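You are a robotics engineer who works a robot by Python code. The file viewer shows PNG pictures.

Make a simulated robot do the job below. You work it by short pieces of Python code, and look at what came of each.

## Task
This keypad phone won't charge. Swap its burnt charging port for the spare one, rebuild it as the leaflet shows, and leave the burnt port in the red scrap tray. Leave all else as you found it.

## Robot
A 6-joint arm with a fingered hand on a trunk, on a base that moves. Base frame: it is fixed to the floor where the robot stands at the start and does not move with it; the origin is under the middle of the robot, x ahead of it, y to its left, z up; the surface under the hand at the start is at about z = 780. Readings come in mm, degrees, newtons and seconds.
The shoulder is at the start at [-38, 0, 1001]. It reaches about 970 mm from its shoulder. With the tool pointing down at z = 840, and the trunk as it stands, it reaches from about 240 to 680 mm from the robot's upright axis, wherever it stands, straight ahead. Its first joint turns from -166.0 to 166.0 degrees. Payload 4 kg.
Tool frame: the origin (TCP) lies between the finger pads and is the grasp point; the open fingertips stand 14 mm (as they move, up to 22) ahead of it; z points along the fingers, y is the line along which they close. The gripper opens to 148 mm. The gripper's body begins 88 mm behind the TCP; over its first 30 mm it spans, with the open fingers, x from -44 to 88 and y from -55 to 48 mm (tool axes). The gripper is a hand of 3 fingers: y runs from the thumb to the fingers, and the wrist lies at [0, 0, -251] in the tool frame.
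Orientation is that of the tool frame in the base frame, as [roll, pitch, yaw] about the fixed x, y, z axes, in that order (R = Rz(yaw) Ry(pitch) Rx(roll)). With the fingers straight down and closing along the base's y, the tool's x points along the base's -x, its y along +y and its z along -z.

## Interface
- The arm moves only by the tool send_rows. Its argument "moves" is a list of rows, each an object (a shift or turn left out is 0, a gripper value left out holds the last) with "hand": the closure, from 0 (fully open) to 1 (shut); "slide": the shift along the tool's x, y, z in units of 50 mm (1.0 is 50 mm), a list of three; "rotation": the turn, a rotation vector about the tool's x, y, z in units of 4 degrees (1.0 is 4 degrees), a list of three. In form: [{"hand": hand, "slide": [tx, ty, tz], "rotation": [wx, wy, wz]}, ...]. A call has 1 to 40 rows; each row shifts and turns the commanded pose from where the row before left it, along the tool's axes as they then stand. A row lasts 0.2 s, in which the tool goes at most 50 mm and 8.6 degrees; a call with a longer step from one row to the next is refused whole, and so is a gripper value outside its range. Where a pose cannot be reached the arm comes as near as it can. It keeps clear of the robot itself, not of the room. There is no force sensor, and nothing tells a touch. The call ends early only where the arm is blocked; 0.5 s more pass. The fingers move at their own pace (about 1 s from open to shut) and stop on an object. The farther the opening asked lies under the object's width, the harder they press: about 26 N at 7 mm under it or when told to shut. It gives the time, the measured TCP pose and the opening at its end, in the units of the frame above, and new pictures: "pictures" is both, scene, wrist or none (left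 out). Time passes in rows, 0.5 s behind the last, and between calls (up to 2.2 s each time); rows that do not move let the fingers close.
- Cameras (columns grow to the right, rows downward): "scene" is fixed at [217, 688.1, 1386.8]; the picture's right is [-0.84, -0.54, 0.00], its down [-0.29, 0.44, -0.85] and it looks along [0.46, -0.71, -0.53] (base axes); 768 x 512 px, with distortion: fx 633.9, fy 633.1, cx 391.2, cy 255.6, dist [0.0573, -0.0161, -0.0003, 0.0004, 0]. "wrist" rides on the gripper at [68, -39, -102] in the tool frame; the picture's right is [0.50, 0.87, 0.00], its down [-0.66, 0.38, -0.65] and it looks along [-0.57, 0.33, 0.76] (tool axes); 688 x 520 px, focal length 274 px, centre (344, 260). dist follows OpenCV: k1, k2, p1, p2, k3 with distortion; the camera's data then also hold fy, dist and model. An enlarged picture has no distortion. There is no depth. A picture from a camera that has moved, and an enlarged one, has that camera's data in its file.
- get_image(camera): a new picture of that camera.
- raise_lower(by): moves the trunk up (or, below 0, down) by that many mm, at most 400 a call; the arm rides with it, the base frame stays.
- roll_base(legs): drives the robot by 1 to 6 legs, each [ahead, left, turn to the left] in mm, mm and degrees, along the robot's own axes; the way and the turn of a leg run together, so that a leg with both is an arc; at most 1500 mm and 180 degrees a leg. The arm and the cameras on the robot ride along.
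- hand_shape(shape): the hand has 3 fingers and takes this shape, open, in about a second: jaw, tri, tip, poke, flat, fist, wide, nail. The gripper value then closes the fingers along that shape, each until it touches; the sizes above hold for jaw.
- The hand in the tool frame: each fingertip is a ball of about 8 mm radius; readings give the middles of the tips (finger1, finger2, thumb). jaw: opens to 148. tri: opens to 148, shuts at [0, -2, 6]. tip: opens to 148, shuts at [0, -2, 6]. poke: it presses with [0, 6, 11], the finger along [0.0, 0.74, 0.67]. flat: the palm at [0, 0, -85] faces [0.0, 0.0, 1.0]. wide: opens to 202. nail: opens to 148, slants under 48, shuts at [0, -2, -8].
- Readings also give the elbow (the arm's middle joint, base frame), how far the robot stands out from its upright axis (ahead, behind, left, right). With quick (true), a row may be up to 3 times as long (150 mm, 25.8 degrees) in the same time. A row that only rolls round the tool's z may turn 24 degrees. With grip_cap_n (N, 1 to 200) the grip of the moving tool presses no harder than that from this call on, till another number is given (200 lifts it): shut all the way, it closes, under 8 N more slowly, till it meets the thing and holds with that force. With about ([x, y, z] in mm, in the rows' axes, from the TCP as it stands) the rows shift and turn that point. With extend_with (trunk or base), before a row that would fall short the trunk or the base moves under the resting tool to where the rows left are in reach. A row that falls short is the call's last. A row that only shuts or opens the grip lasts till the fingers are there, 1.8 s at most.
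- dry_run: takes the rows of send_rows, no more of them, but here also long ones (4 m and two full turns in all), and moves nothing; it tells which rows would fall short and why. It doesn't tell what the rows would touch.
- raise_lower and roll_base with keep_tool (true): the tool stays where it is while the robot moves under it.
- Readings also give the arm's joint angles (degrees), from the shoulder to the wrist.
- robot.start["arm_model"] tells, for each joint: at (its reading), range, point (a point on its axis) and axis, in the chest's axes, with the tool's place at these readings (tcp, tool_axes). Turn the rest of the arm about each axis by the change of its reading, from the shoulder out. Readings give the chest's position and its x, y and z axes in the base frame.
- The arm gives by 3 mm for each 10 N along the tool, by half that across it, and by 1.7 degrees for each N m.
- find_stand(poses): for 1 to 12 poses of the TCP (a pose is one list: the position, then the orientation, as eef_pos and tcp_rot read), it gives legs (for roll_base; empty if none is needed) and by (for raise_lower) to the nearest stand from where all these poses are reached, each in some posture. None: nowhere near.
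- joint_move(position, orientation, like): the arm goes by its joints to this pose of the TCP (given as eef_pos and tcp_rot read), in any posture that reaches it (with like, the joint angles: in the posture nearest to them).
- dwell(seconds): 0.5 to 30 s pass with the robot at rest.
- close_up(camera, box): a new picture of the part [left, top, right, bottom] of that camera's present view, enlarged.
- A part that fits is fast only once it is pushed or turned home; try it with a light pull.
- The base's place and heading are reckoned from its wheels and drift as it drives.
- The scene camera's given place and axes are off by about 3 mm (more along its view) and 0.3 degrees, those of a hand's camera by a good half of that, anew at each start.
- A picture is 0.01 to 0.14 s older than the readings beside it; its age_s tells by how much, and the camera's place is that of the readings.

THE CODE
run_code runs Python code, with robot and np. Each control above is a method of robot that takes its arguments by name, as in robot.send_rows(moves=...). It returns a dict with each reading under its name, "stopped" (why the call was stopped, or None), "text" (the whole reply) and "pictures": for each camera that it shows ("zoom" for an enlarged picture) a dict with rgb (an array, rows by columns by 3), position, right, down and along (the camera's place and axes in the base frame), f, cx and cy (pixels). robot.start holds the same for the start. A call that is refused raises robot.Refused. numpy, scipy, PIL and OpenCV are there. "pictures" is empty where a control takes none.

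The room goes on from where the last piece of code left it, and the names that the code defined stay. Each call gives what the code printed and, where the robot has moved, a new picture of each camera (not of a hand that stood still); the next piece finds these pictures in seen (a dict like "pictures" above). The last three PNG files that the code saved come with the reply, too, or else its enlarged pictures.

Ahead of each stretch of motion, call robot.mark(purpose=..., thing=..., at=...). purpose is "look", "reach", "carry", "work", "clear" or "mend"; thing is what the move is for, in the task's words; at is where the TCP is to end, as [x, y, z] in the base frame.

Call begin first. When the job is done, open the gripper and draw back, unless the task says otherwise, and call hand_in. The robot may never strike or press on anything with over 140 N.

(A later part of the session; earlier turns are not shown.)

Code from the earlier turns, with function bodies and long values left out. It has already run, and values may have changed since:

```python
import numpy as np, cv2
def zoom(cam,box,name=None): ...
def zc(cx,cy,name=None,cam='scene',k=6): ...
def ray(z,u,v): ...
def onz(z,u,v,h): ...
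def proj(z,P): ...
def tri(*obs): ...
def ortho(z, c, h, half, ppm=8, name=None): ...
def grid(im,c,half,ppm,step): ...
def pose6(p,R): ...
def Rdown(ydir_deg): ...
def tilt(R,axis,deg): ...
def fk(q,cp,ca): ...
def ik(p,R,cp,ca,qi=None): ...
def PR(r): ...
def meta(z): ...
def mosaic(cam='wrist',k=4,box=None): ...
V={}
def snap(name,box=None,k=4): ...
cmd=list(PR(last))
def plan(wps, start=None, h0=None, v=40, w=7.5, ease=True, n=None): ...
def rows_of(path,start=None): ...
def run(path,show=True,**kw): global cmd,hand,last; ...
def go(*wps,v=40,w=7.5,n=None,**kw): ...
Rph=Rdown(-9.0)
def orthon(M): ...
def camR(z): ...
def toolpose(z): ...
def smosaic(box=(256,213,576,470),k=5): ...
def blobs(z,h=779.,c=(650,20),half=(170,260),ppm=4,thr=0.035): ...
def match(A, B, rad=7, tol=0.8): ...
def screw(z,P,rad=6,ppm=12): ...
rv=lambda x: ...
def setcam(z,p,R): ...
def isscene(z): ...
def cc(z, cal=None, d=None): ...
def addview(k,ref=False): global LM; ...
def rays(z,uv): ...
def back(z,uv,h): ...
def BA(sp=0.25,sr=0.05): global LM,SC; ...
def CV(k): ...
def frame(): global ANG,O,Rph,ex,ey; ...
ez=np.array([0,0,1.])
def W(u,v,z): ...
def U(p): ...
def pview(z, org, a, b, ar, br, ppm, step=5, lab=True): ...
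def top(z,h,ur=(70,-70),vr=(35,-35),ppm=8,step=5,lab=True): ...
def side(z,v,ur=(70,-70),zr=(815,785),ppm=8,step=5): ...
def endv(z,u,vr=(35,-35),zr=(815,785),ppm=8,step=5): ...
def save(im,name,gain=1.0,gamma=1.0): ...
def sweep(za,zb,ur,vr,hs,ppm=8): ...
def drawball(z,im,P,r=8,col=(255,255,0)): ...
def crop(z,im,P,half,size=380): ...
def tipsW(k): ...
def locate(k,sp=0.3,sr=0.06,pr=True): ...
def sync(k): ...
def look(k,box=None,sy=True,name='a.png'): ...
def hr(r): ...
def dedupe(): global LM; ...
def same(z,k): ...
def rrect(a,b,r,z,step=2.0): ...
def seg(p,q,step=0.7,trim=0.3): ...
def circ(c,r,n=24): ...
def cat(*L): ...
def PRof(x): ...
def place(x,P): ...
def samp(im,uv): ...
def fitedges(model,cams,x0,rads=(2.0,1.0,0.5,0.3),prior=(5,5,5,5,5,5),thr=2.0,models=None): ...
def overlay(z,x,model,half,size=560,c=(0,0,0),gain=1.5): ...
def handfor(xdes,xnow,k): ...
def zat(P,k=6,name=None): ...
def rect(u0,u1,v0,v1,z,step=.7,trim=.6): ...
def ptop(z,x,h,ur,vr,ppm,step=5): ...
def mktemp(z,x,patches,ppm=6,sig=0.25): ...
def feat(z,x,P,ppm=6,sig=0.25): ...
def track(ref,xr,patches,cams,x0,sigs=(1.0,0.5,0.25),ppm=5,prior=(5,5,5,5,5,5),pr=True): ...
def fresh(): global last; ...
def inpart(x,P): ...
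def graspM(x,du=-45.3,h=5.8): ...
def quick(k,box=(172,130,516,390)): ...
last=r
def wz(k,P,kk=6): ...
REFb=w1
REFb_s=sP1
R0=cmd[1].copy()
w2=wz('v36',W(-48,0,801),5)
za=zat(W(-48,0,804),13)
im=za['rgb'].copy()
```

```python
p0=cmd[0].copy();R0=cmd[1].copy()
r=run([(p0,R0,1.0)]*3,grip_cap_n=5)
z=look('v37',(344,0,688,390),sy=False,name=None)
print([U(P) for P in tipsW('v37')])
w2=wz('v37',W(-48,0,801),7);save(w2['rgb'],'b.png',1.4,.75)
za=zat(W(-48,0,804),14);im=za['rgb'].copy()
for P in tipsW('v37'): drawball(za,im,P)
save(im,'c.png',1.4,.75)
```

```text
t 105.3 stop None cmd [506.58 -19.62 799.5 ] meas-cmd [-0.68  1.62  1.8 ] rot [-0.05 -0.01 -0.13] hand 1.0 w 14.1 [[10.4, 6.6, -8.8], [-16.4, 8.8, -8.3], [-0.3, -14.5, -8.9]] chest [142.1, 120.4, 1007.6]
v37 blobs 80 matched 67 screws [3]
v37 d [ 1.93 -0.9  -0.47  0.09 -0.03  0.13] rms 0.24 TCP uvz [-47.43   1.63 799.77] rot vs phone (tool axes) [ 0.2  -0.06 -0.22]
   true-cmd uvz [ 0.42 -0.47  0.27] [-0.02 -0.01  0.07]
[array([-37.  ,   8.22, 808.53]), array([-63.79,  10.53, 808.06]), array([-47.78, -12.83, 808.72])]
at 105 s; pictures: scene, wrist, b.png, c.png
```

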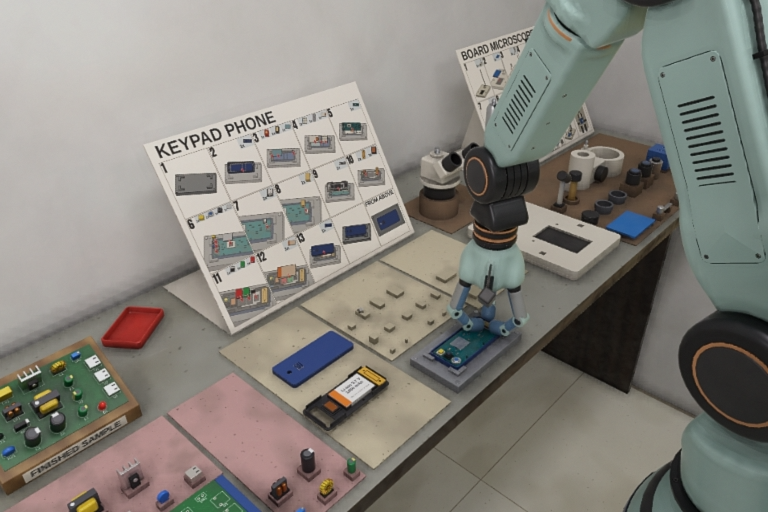

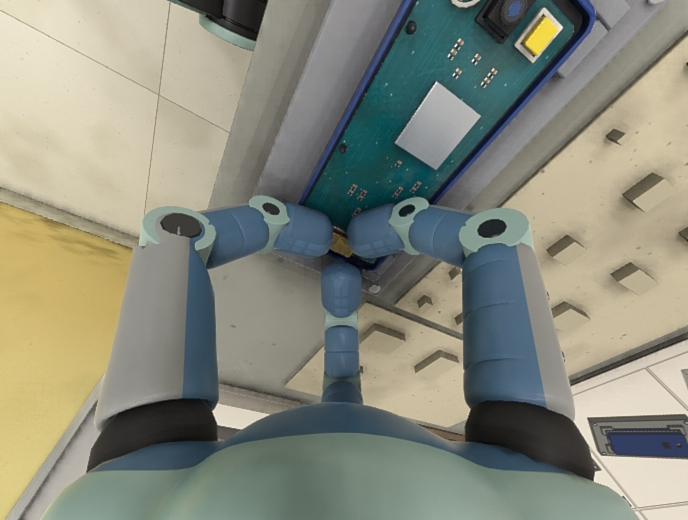

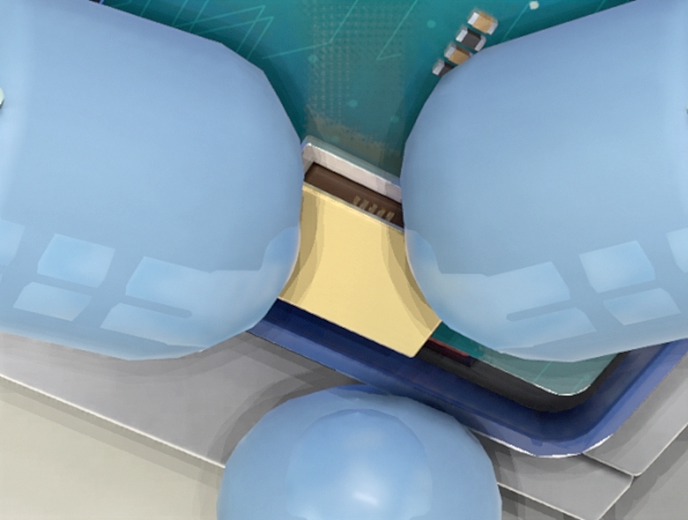

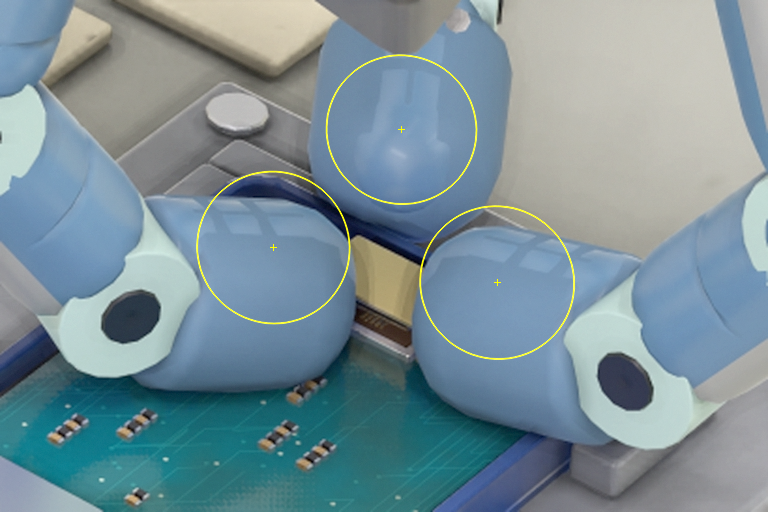

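```python
sync('v37');R0=cmd[1].copy();p0=cmd[0].copy()
robot.mark(purpose='mend',thing='brass bracket (a nail caught on the shell wall)',at=list(W(-47.75,1.5,802.4)))
r=run([(p0,R0,0.83),(W(-47.6,1.5,801.5),R0,0.83),(W(-47.6,1.5,802.6),R0,0.83)])
z=look('v38',(344,0,688,390),sy=False,name=None)
print([U(P) for P in tipsW('v38')])
w2=wz('v38',W(-48,0,801),7);save(w2['rgb'],'b.png',1.4,.75)
Mbr=rect(-4.55,4.55,-7.6,7.6,0,.5,.7)
xbr0=fitedges(Mbr,[REFb,REFb_s],[-47.75,0,802,0,0,0],rads=(.4,.25),prior=(1,1,1,.01,.01,2))
x=fitedges(Mbr,[w2],xbr0,rads=(.5,.3),prior=(1,1,.01,.01,.01,2))
```

```text
t 107.0 stop None cmd [506.03 -19.28 802.6 ] meas-cmd [ 0.67 -0.12  0.8 ] rot [-0.04  0.01 -0.05] hand 0.83 w 25.1 [[17.9, 11.0, -7.7], [-18.7, 9.5, -7.6], [-0.5, -20.1, -9.0]] chest [142.2, 120.5, 1007.6]
v38 blobs 79 matched 68 screws [3]
v38 d [ 0.9  -1.45 -0.04 -0.05 -0.01  0.02] rms 0.2 TCP uvz [-47.13   1.46 802.18] rot vs phone (tool axes) [ 0.22 -0.04 -0.26]
   true-cmd uvz [ 0.47 -0.04 -0.42] [ 0.02  0.03 -0.04]
[array([-29.18,  12.41, 809.83]), array([-65.78,  11.07, 809.75]), array([-47.72, -18.6 , 811.26])]
fit [-47.71  -0.05 801.89  -0.    -0.    -0.02] inliers 158 / 177
fit [-47.77   0.17 801.89  -0.    -0.    -0.25] inliers 93 / 94
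at 107 s; pictures: scene, wrist, b.png
```

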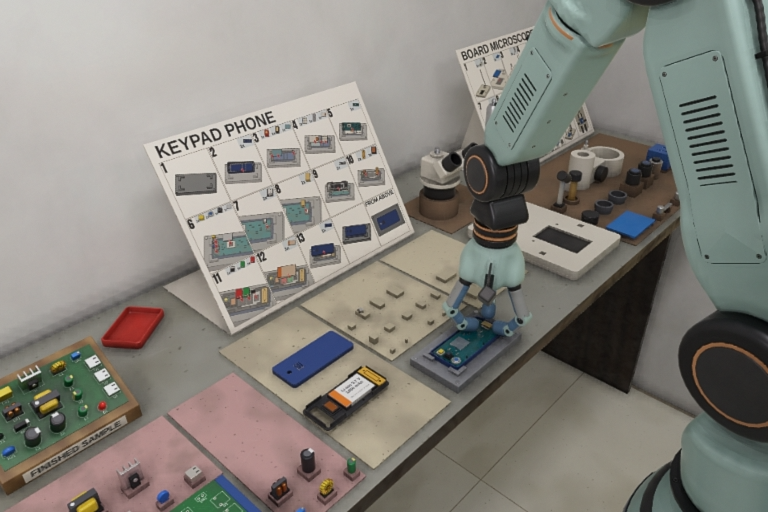

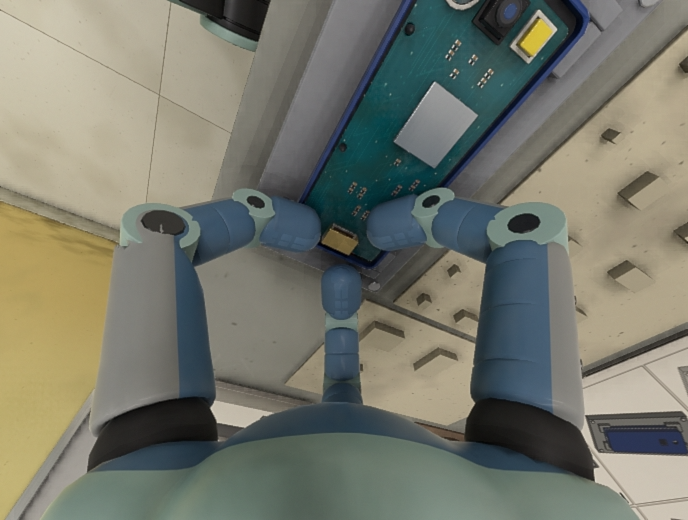

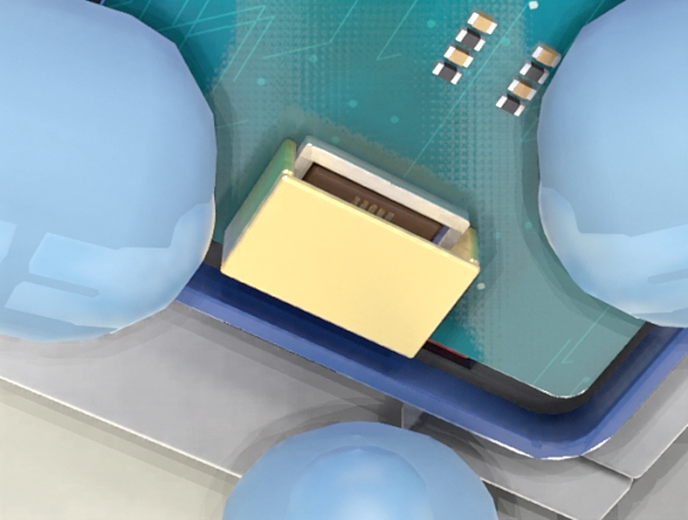

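```python
sync('v38');R0=cmd[1].copy();pg=W(-47.65,1.9,802.45)
robot.mark(purpose='reach',thing='brass bracket over the charging port',at=list(pg))
r=run([(pg,R0,0.83),(pg,R0,1.0),(pg,R0,1.0),(pg,R0,1.0)],grip_cap_n=5)
z=look('v39',(344,0,688,390),sy=False,name=None)
print([U(P) for P in tipsW('v39')])
w2=wz('v39',W(-48,0,801),7);save(w2['rgb'],'b.png',1.4,.75)
za=zat(W(-48,0,804),14);im=za['rgb'].copy()
for P in tipsW('v39'): drawball(za,im,P)
save(im,'c.png',1.4,.75)
```

```text
t 108.9 stop None cmd [506.42 -19.39 802.45] meas-cmd [-1.12 -1.51 -0.35] rot [-0.07 -0.01 -0.09] hand 1.0 w 8.3 [[10.2, 4.7, -6.9], [-11.0, 5.9, -7.0], [0.1, -13.6, -7.3]] chest [142.0, 120.4, 1007.6]
v39 blobs 80 matched 70 screws [3]
v39 d [ 0.29 -1.31  0.07 -0.02  0.08  0.01] rms 0.18 TCP uvz [-48.     1.87 802.45] rot vs phone (tool axes) [ 0.25 -0.04 -0.23]
   true-cmd uvz [-0.35 -0.03  0.  ] [ 0.03 -0.    0.03]
[array([-37.78,   6.56, 809.33]), array([-58.98,   7.84, 809.43]), array([-47.95, -11.7 , 809.81])]
at 109 s; pictures: scene, wrist, b.png, c.png
```

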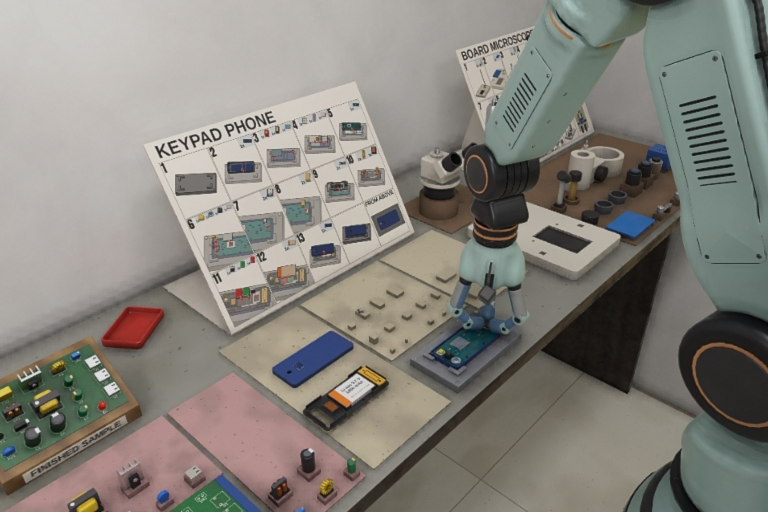

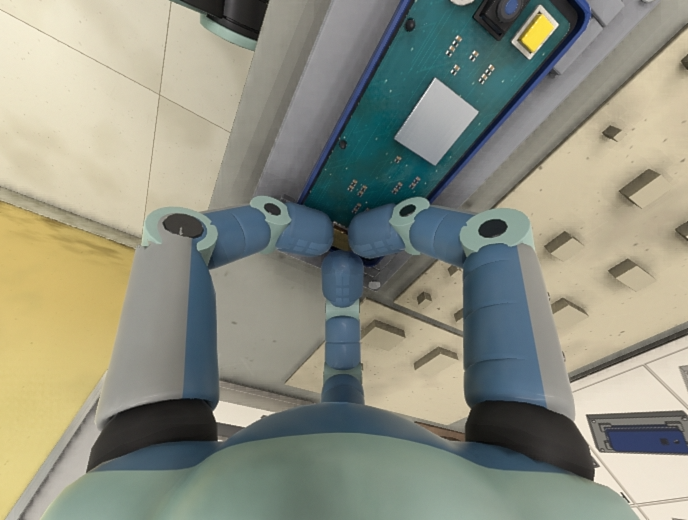

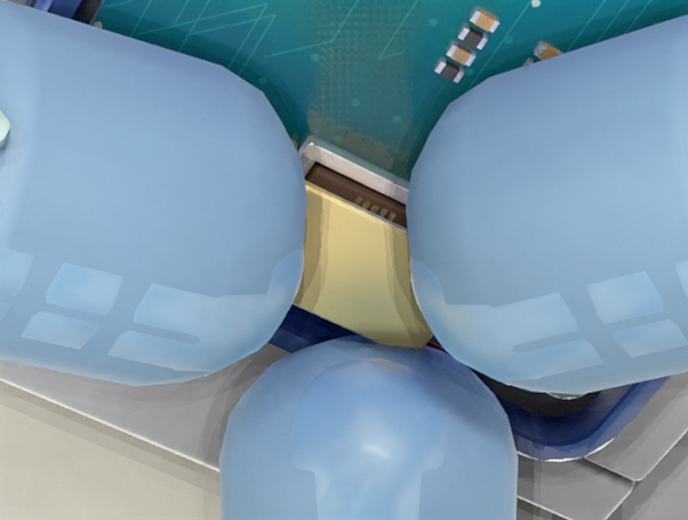

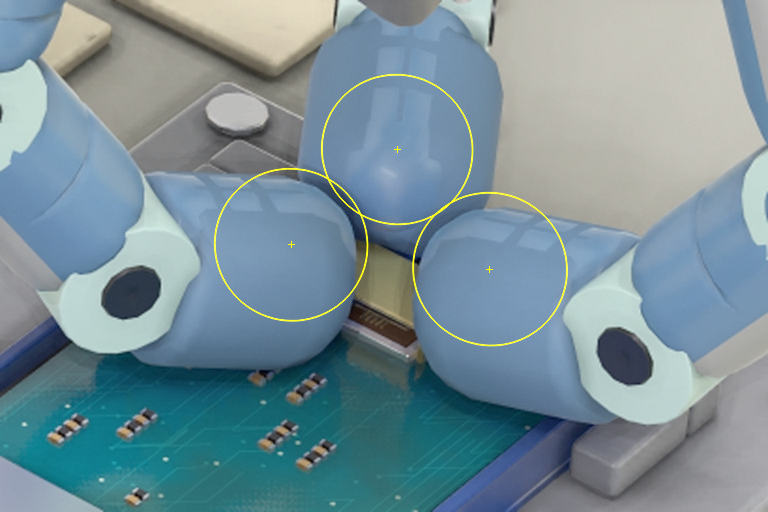

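```python
sync('v39');p0=cmd[0].copy();R0=cmd[1].copy();G_br=(p0.copy(),R0.copy());Wbr0=w2
robot.mark(purpose='work',thing='brass bracket over the charging port',at=list(p0+8*ez))
r=run([(p0+d*ez,R0,1.0) for d in (1,2.3,4,6,8)])
z=quick('v40',(344,130,688,390))
print([U(P) for P in tipsW('v40')])
w2=wz('v40',W(-48,0,808),7);save(w2['rgb'],'b.png',1.4,.75)
za=zat(W(-48,0,807),14);save(za['rgb'],'c.png',1.4,.75)
```

```text
t 110.3 stop None cmd [506.33 -19.74 810.45] meas-cmd [0.37 0.24 0.85] rot [-0.09 -0.14 -0.07] hand 1.0 w 8.5 [[10.4, 6.1, -8.7], [-10.0, 6.1, -7.1], [0.1, -13.6, -7.3]] chest [142.1, 120.5, 1007.6]
v40 blobs 79 matched 70 screws [3]
v40 d [ 1.19 -1.72 -0.83 -0.07 -0.01  0.08] rms 0.27 TCP uvz [-47.86   1.9  811.08] rot vs phone (tool axes) [ 0.13 -0.08 -0.23]
[array([-37.42,   7.97, 819.75]), array([-57.83,   8.05, 818.18]), array([-47.81, -11.69, 818.41])]
at 110 s; pictures: scene, wrist, b.png, c.png
```

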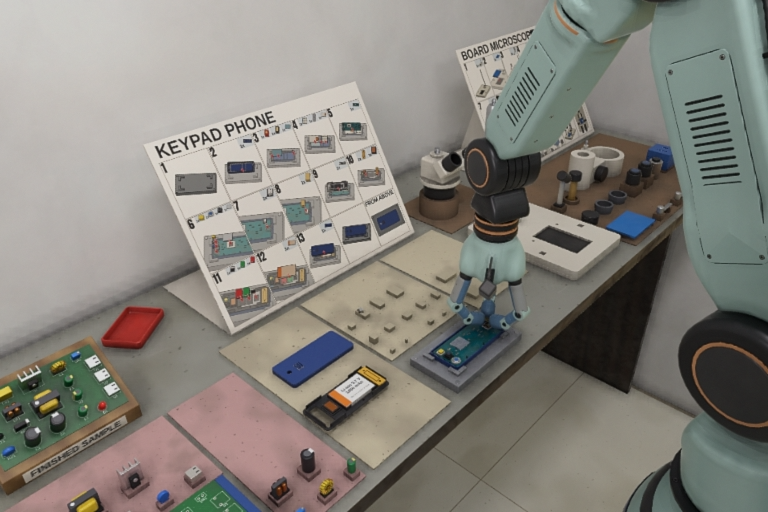

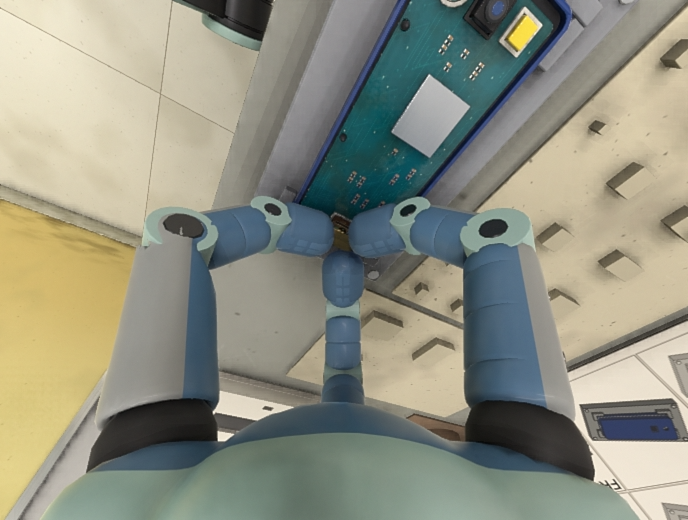

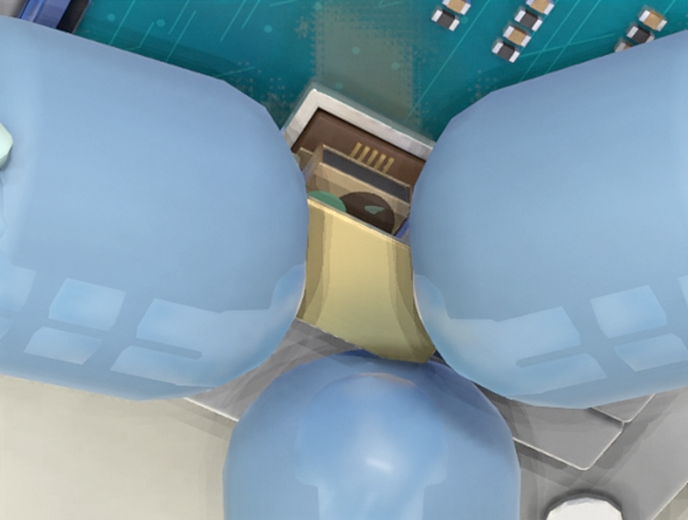

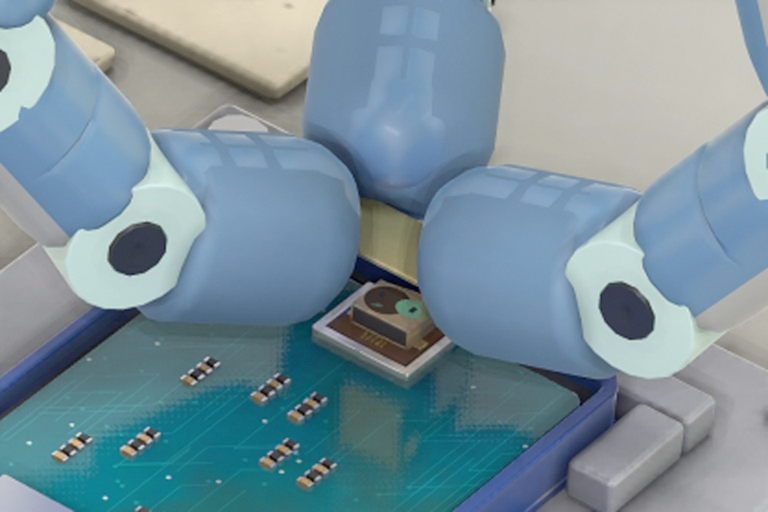

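```python
Mbr_v=cat(seg((4.55,-5.2,0),(4.55,0.8,0),.25,0),seg((-4.55,-0.5,0),(-4.55,6.5,0),.25,0))
xq=fitedges(Mbr_v,[Wbr0],xbr0,rads=(.5,.3),prior=(1,.01,.01,.01,.01,3))
xb=fitedges(Mbr_v,[w2,za],xbr0+[0.1,0,8.6,0,0,0],rads=(.8,.5,.3),prior=(1,.1,1,.01,.01,5))
save(np.hstack([overlay(w2,xb,Mbr,11),overlay(za,xb,Mbr,11)]),'a.png')
sync('v40');R0=cmd[1].copy()
pB=W(135,-12,784.8)
robot.mark(purpose='carry',thing='brass bracket',at=list(pB))
r=go((cmd[0]+12*ez,R0,1.0,8),(W(-20,-2,828),R0,1.0,25),(W(115,-10,822),R0,1.0,38),(pB+14*ez,R0,1.0,18),(pB+2.5*ez,R0,1.0,6))
z=look('v41',sy=False,name=None)
print([U(P) for P in tipsW('v41')])
w3=wz('v41',W(135,-14,785),7);za=zat(W(135,-14,785),14)
xb2=fitedges(Mbr_v,[w3,za],xb+np.r_[U(z['tp'])-U(CV('v40')['tp']),0,0,0],rads=(.8,.5,.3),prior=(1,.1,1,.01,.01,5))
save(np.hstack([overlay(w3,xb2,Mbr,11),overlay(za,xb2,Mbr,11)]),'b.png')
sP2b=zat(W(-48,0,799),24);save(sP2b['rgb'],'c.png',1.5,.75)
```

```text
fit [-47.73  -0.05 801.89  -0.    -0.    -0.26] inliers 58 / 60
fit [-47.95  -0.05 809.83  -0.    -0.    -1.74] inliers 101 / 113
t 113.0 stop None cmd [523.06 163.03 787.3 ] meas-cmd [ 1.24 -0.73 -1.  ] rot [-0.01  0.07 -0.07] hand 1.0 w 0.0 [[6.0, 4.3, -6.7], [-5.2, 4.3, -6.8], [0.2, -8.7, -7.1]] chest [142.2, 120.5, 1007.6]
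v41 blobs 61 matched 49 screws [1]
v41 d [-0.03  1.15 -1.77  0.11  0.07  0.05] rms 0.43 TCP uvz [135.62 -11.94 786.13] rot vs phone (tool axes) [ 0.3  -0.03 -0.28]
   true-cmd uvz [ 0.62  0.06 -1.17] [ 0.16  0.06 -0.05]
[array([141.64,  -7.63, 792.81]), array([130.44,  -7.58, 792.91]), array([135.78, -20.6 , 793.28])]
fit [135.31 -13.89 784.39  -0.    -0.    -3.62] inliers 33 / 40
at 113 s; pictures: scene, wrist, a.png, b.png, c.png
```

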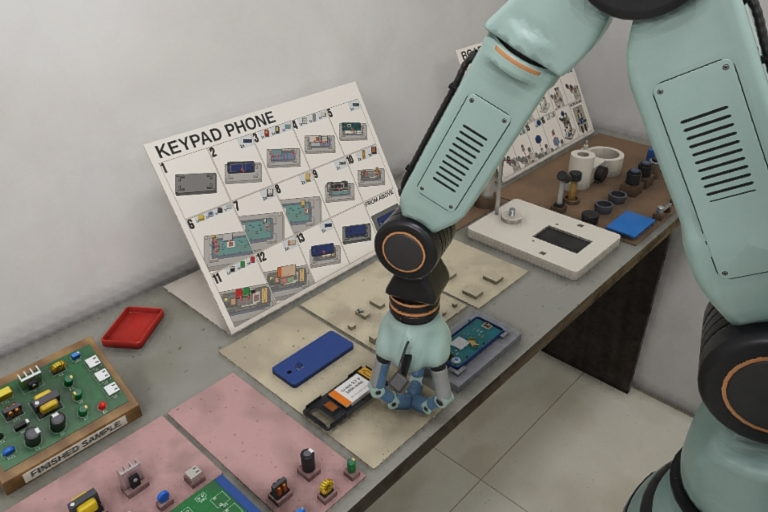

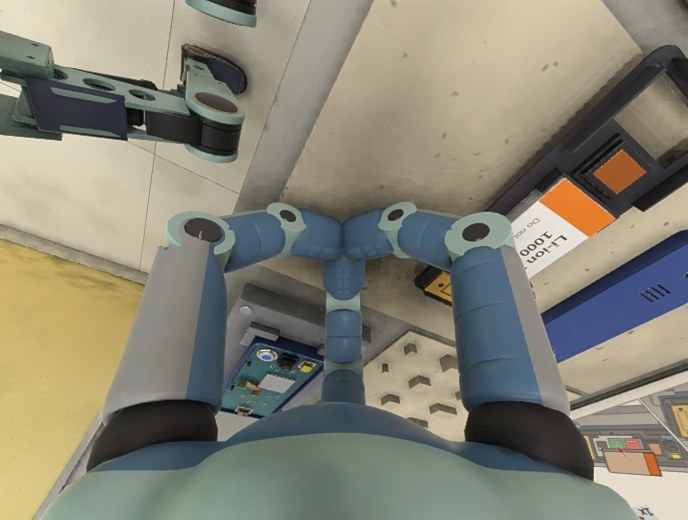

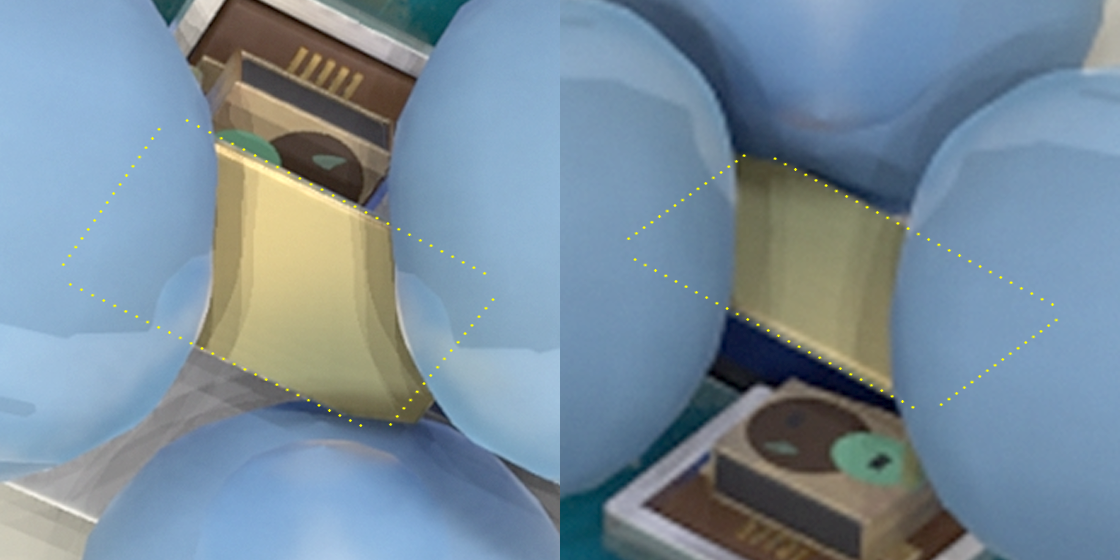

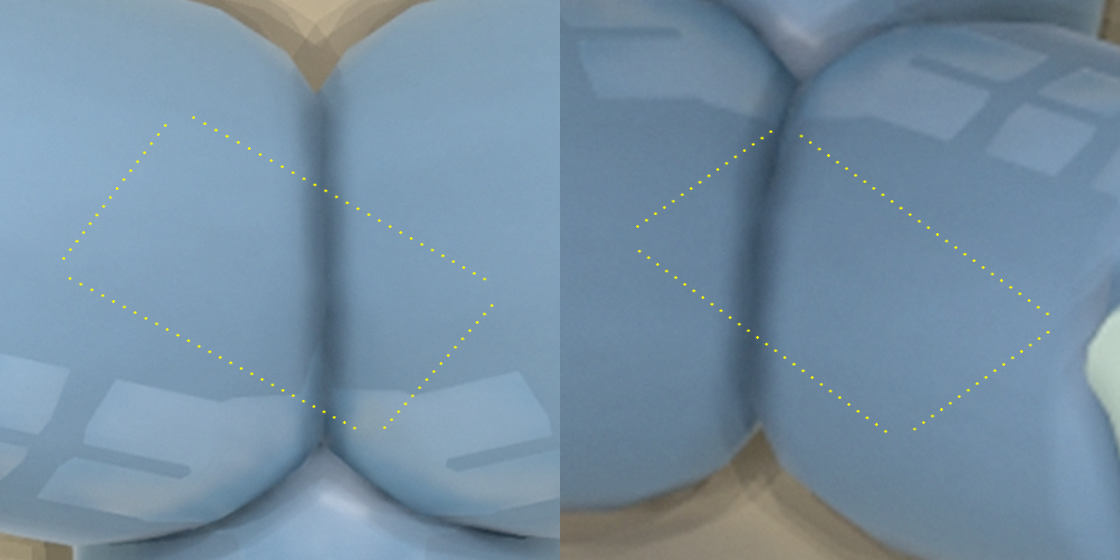

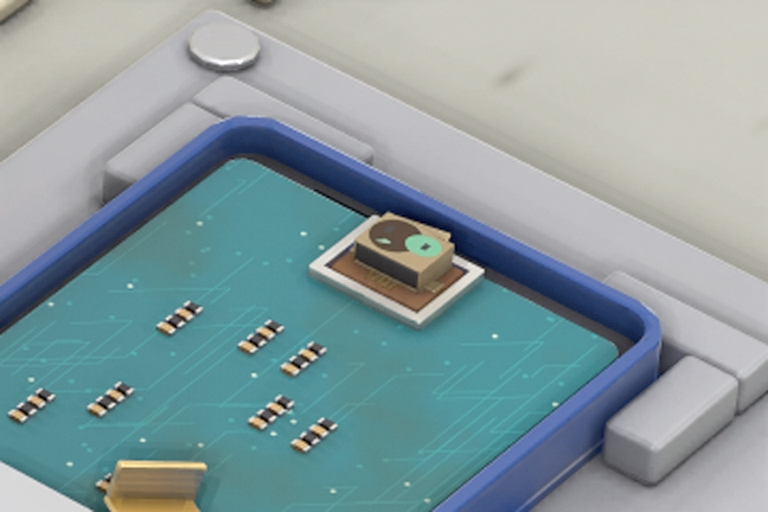

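```python
s1=zat(W(0,0,799),7.2);save(s1['rgb'],'a.png',1.4,.75)
s2=zat(W(-3,-3,800),22);save(s2['rgb'],'b.png',1.3,.75)
w4=wz('v41',W(-3,-3,800),12);save(w4['rgb'],'c.png',1.3,.75)
```

```text
at 113 s; pictures: a.png, b.png, c.png
```

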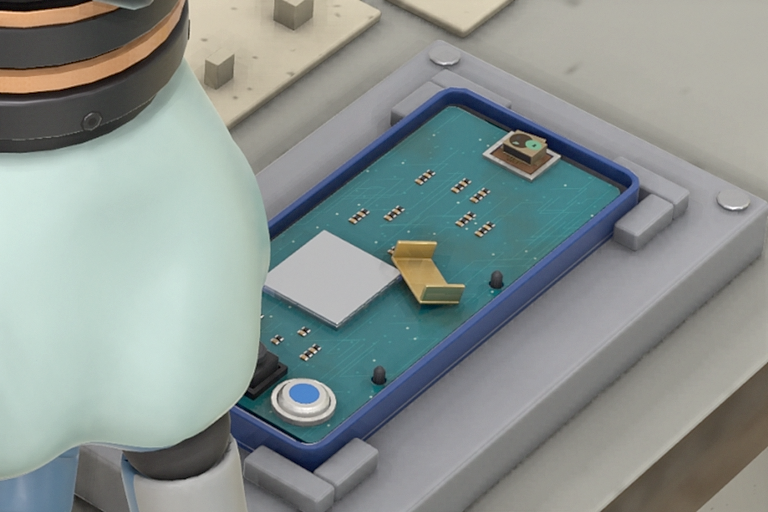

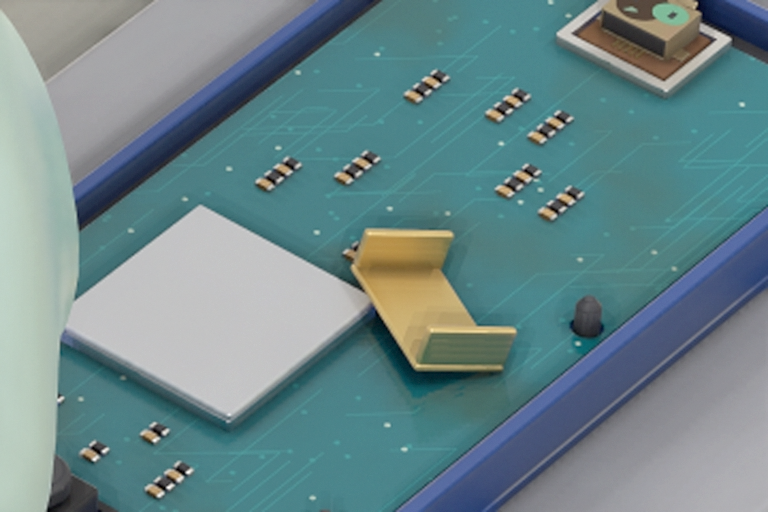

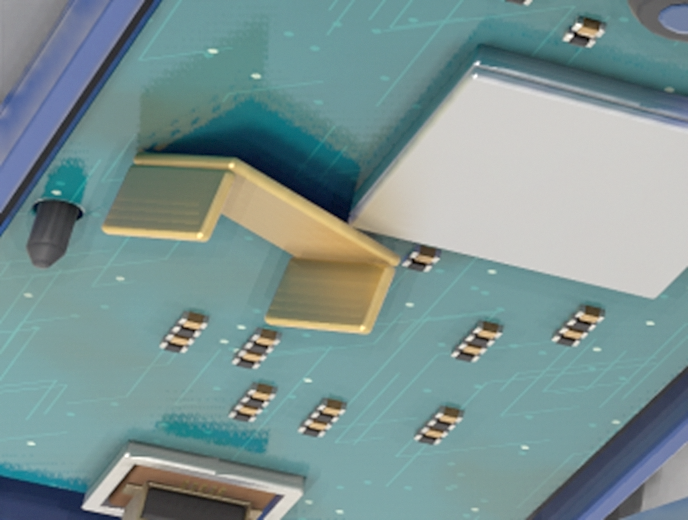

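```python
sync('v41');R0=cmd[1].copy();p0=cmd[0].copy()
robot.mark(purpose='look',thing='height of the nails, for the dropped bracket',at=list(W(135.6,-12,780)))
zz=U(p0)[2]
r=run([(p0-1.5*ez,R0,0.92),(p0-3.2*ez,R0,0.92),(p0-4.7*ez,R0,0.92),(p0-6.0*ez,R0,0.92)])
z=look('v42',sy=False,name=None)
print([U(P) for P in tipsW('v42')])
za=zat(W(135,-12,785),9);im=za['rgb'].copy()
for P in tipsW('v42'): drawball(za,im,P)
save(im,'c.png',1.4,.75)
w3=wz('v42',W(135,-12,783),3.5);save(w3['rgb'],'b.png',1.4,.75)
```

```text
t 113.9 stop None cmd [523.22 163.63 780.13] meas-cmd [ 0.68 -1.93  2.67] rot [-0.09 -0.09 -0.12] hand 0.92 w 11.7 [[11.4, 6.3, -8.8], [-11.5, 6.5, -9.3], [0.4, -14.3, -9.3]] chest [142.1, 120.5, 1007.7]
v42 blobs 53 matched 52 screws [1]
v42 d [ 0.08  0.5  -0.37 -0.02 -0.01 -0.01] rms 0.17 TCP uvz [135.65 -11.65 781.69] rot vs phone (tool axes) [ 0.21 -0.03 -0.27]
   true-cmd uvz [0.03 0.29 1.56] [-0.09 -0.    0.02]
[array([147.08,  -5.37, 790.46]), array([124.18,  -5.06, 790.97]), array([135.98, -25.92, 791.04])]
at 114 s; pictures: scene, wrist, c.png, b.png
```

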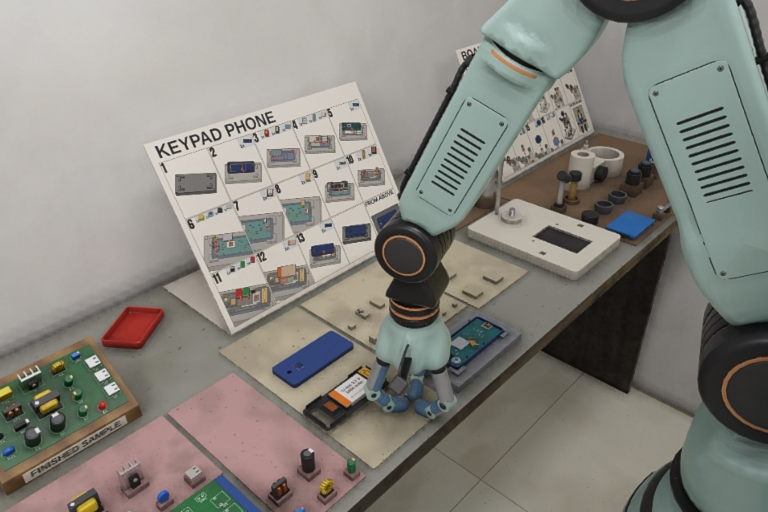

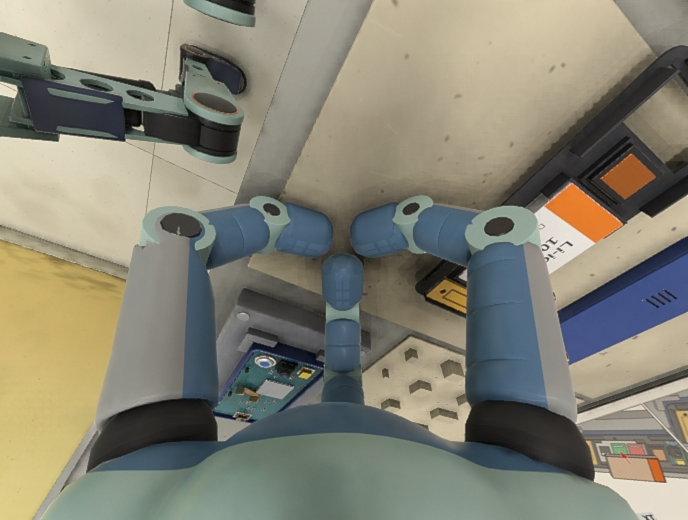

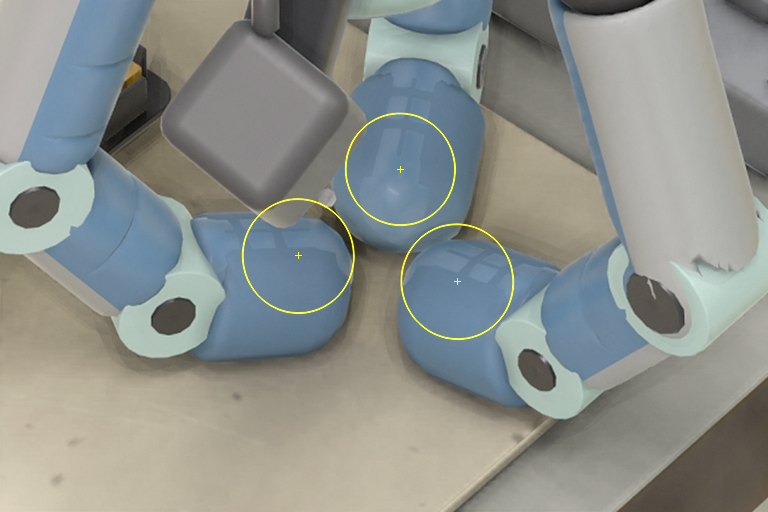

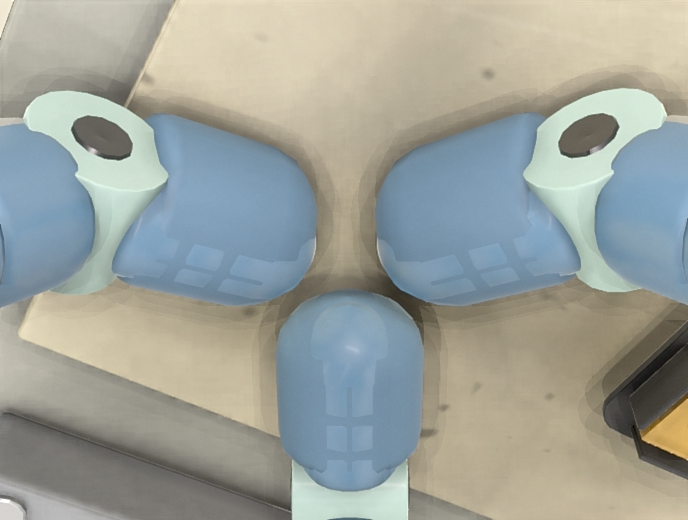

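```python
z=CV('v42');T=tipsW('v42')
def intool(k,P):
    z=CV(k);return (np.atleast_2d(P)-z['tp'])@z['tR']
for nm,s,w_,i,ang in [('f1',(173,316),(589,135),0,30),('thumb',(537,370),(102,137),2,-90)]:
    p,e=tri((za,*s),(w3,*w_));q=intool('v42',p)[0];d=np.array([np.cos(np.radians(ang)),np.sin(np.radians(ang))]);t=np.array(V['v42']['read']['fingertips'][i])
    print(nm,e,'radial',q[:2]@d,'tip radial',t[:2]@d,'lateral',q[0]*d[1]-q[1]*d[0],'below tip',q[2]-t[2])
# bracket model, origin in the middle of the plate's outer face, legs along -z
def brk(t=0.6,H=3.9,a=4.55,b=7.6,step=.4):
    L=[rect(-a,a,-b,b,0,step,.5)]
    for s in (1,-1):
        L+= [seg((-a,s*b,-H),(a,s*b,-H),step,.5)]+[seg((q*a,s*b,0),(q*a,s*b,-H),step,.5) for q in (1,-1)]
    return cat(*L)
Mb3=brk()
pairs=[((367,230),(375,331)),((453,232),(266,322)),((516,331),(103,229)),((430,330),(207,239)),((416,371),(236,161)),((503,369),(134,157)),((351,267),(399,263))]
for s,w_ in pairs:
    p,e=tri((s2,*s),(w4,*w_));print(U(p),e)
```

```text
f1 [0.11 0.11] radial 34.846923395481056 tip radial 13.022689603142602 lateral 9.259692765750533 below tip -3.4462305251172083
thumb [0.03 0.03] radial 35.61980801037991 tip radial 14.3 lateral -8.581395016020982 below tip -3.1042458304568292
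[ -1.96  -1.14 803.71] [0.31 0.31]
[ -8.66  -6.12 801.98] [0.11 0.11]
[ -1.25 -18.42 801.92] [0.16 0.16]
[  5.85 -13.83 804.03] [0.34 0.34]
[  7.16 -13.62 799.96] [0.31 0.31]
[ -0.32 -18.02 797.88] [0.16 0.16]
[ -0.17  -1.   800.34] [0.23 0.23]
at 114 s; pictures: none, as the robot has not moved
```

```python
robot.mark(purpose='reach',thing='burnt charging port',at=list(W(-48,0,812)))
sync('v42');cmd[0]=cmd[0]-1.4*ez
r=go((W(133,-11,800),Rph,0.88,12),(W(100,-8,826),Rph,0.84,30),(W(-35,0,826),Rph,0.82,38),(W(-48,0,812),Rph,0.82,12))
z=look('v43',sy=False,name=None)
wP1=wz('v43',W(-48,0,800),12);sP3=zat(W(-48,0,799),26)
save(np.hstack([wP1['rgb'][:512],sP3['rgb']]),'a.png',1.4,.75)
hs=np.arange(797,804,.05)
print('top',sweep(wP1,sP3,(-45,-52),(4,-4),hs,20),'base',sweep(wP1,sP3,(-43.6,-45.2),(2.5,-2.5),hs,20))
save(np.vstack([np.hstack([top(c,h,(-40,-56),(9,-9),30,1) for c in (wP1,sP3)]) for h in (801.2,798.8)]),'b.png',1.4,.75)
wB1=wz('v43',W(0,-9,800),8);save(wB1['rgb'],'c.png',1.3,.75)
```

```text
t 116.3 stop None cmd [504.48 -19.42 812.  ] meas-cmd [-0.18  0.02  0.9 ] rot [-0.43 -0.13 -0.33] hand 0.82 w 25.2 [[17.7, 10.8, -7.8], [-18.0, 9.6, -8.1], [0.5, -20.7, -8.2]] chest [142.2, 120.4, 1007.6]
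v43 blobs 124 matched 107 screws [3]
v43 d [ 0.12 -1.14 -0.37  0.   -0.   -0.05] rms 0.17 TCP uvz [-48.54   0.19 812.6 ] rot vs phone (tool axes) [-0.19 -0.2   0.19]
   true-cmd uvz [-0.54  0.19  0.6 ] [-0.19 -0.2   0.19]
top (800.85, 0.83) base (798.0, 0.37)
at 116 s; pictures: scene, wrist, a.png, b.png, c.png
```

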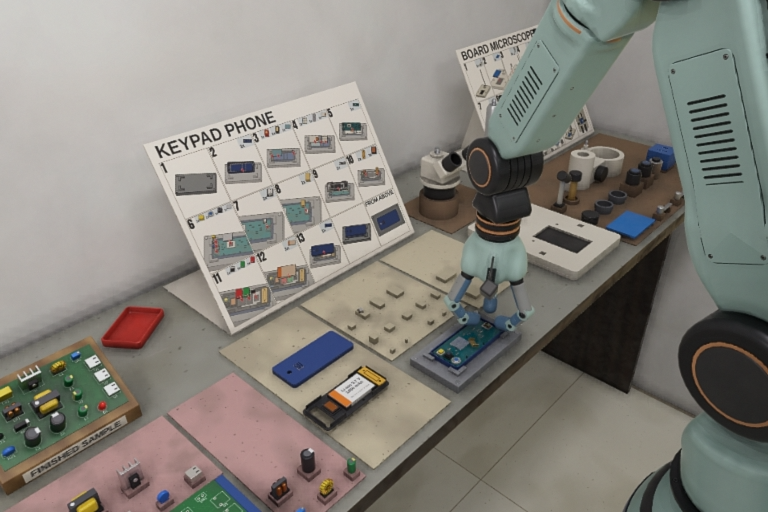

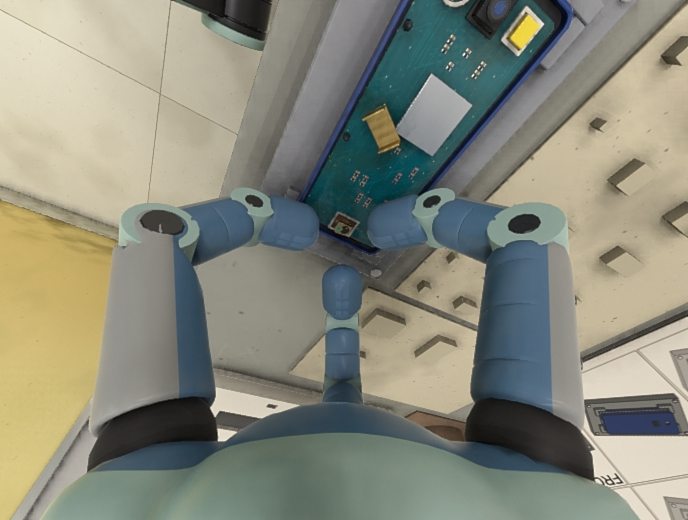

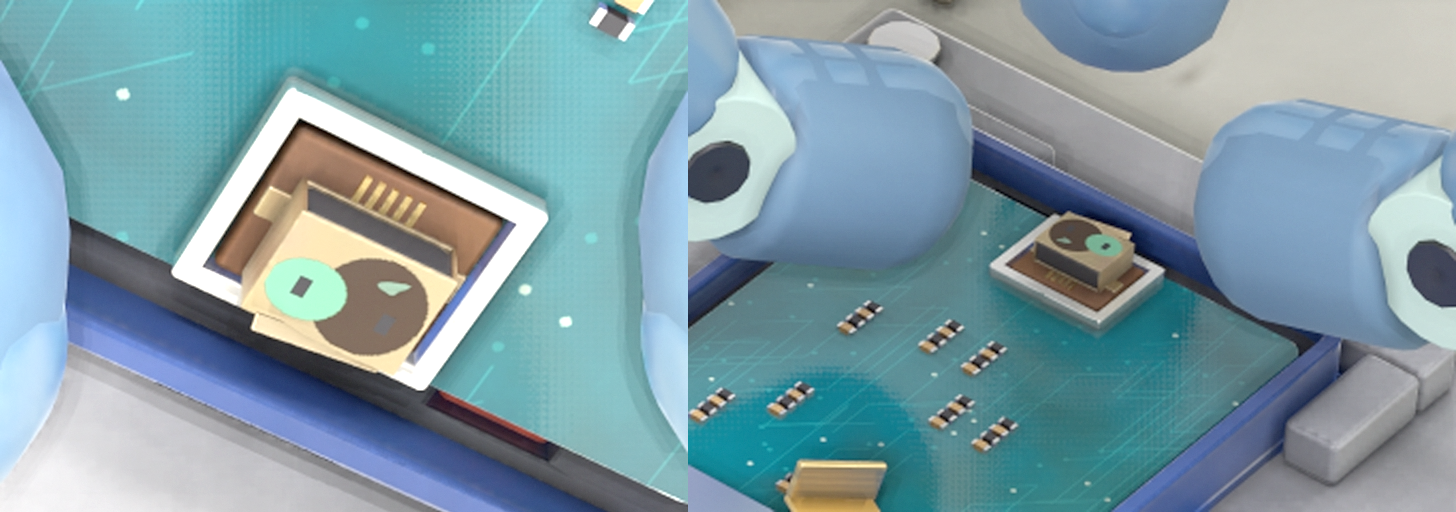

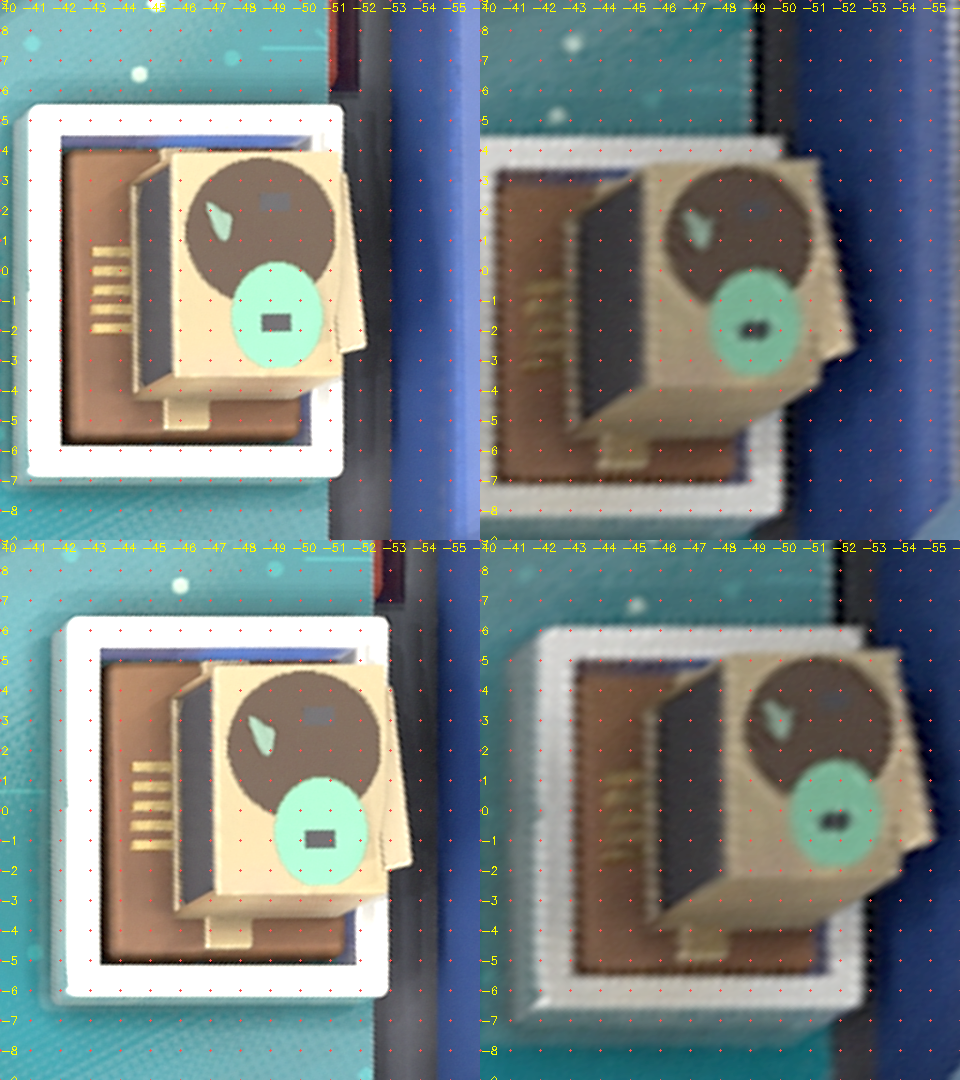

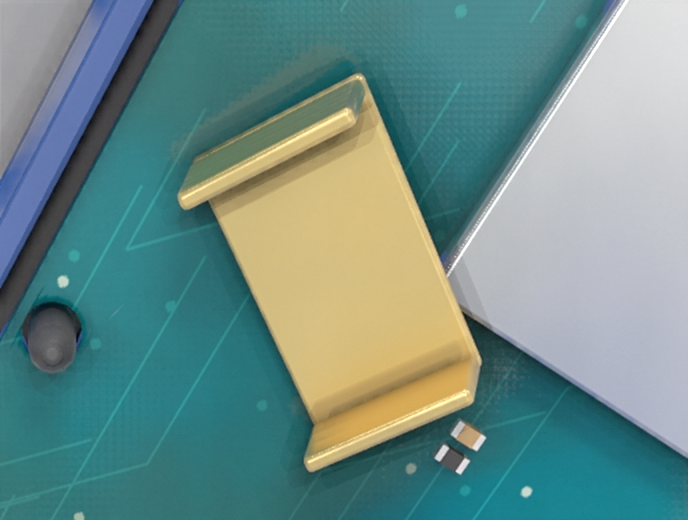

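```python
import inspect
np.set_printoptions(precision=2,suppress=True)
print(last['fingertips'],last['grip_width'])
print([U(t) for t in tipsW('v43')], U(CV('v43')['tp']))
w=wz('v43',W(-47.6,0,800),3)
save(w['rgb'],'a.png',1.3,0.8)
save(wP1['rgb'],'b.png',1.3,0.8)
z=zat(W(-47.6,0,803),6); save(z['rgb'],'c.png',1.2,0.8)
```

```text
[[17.7, 10.8, -7.8], [-18.0, 9.6, -8.1], [0.5, -20.7, -8.2]] 25.2
[array([-30.85,  11.02, 820.37]), array([-66.54,   9.7 , 820.79]), array([-47.94, -20.54, 820.73])] [-48.54   0.19 812.6 ]
at 116 s; pictures: a.png, b.png, c.png
```

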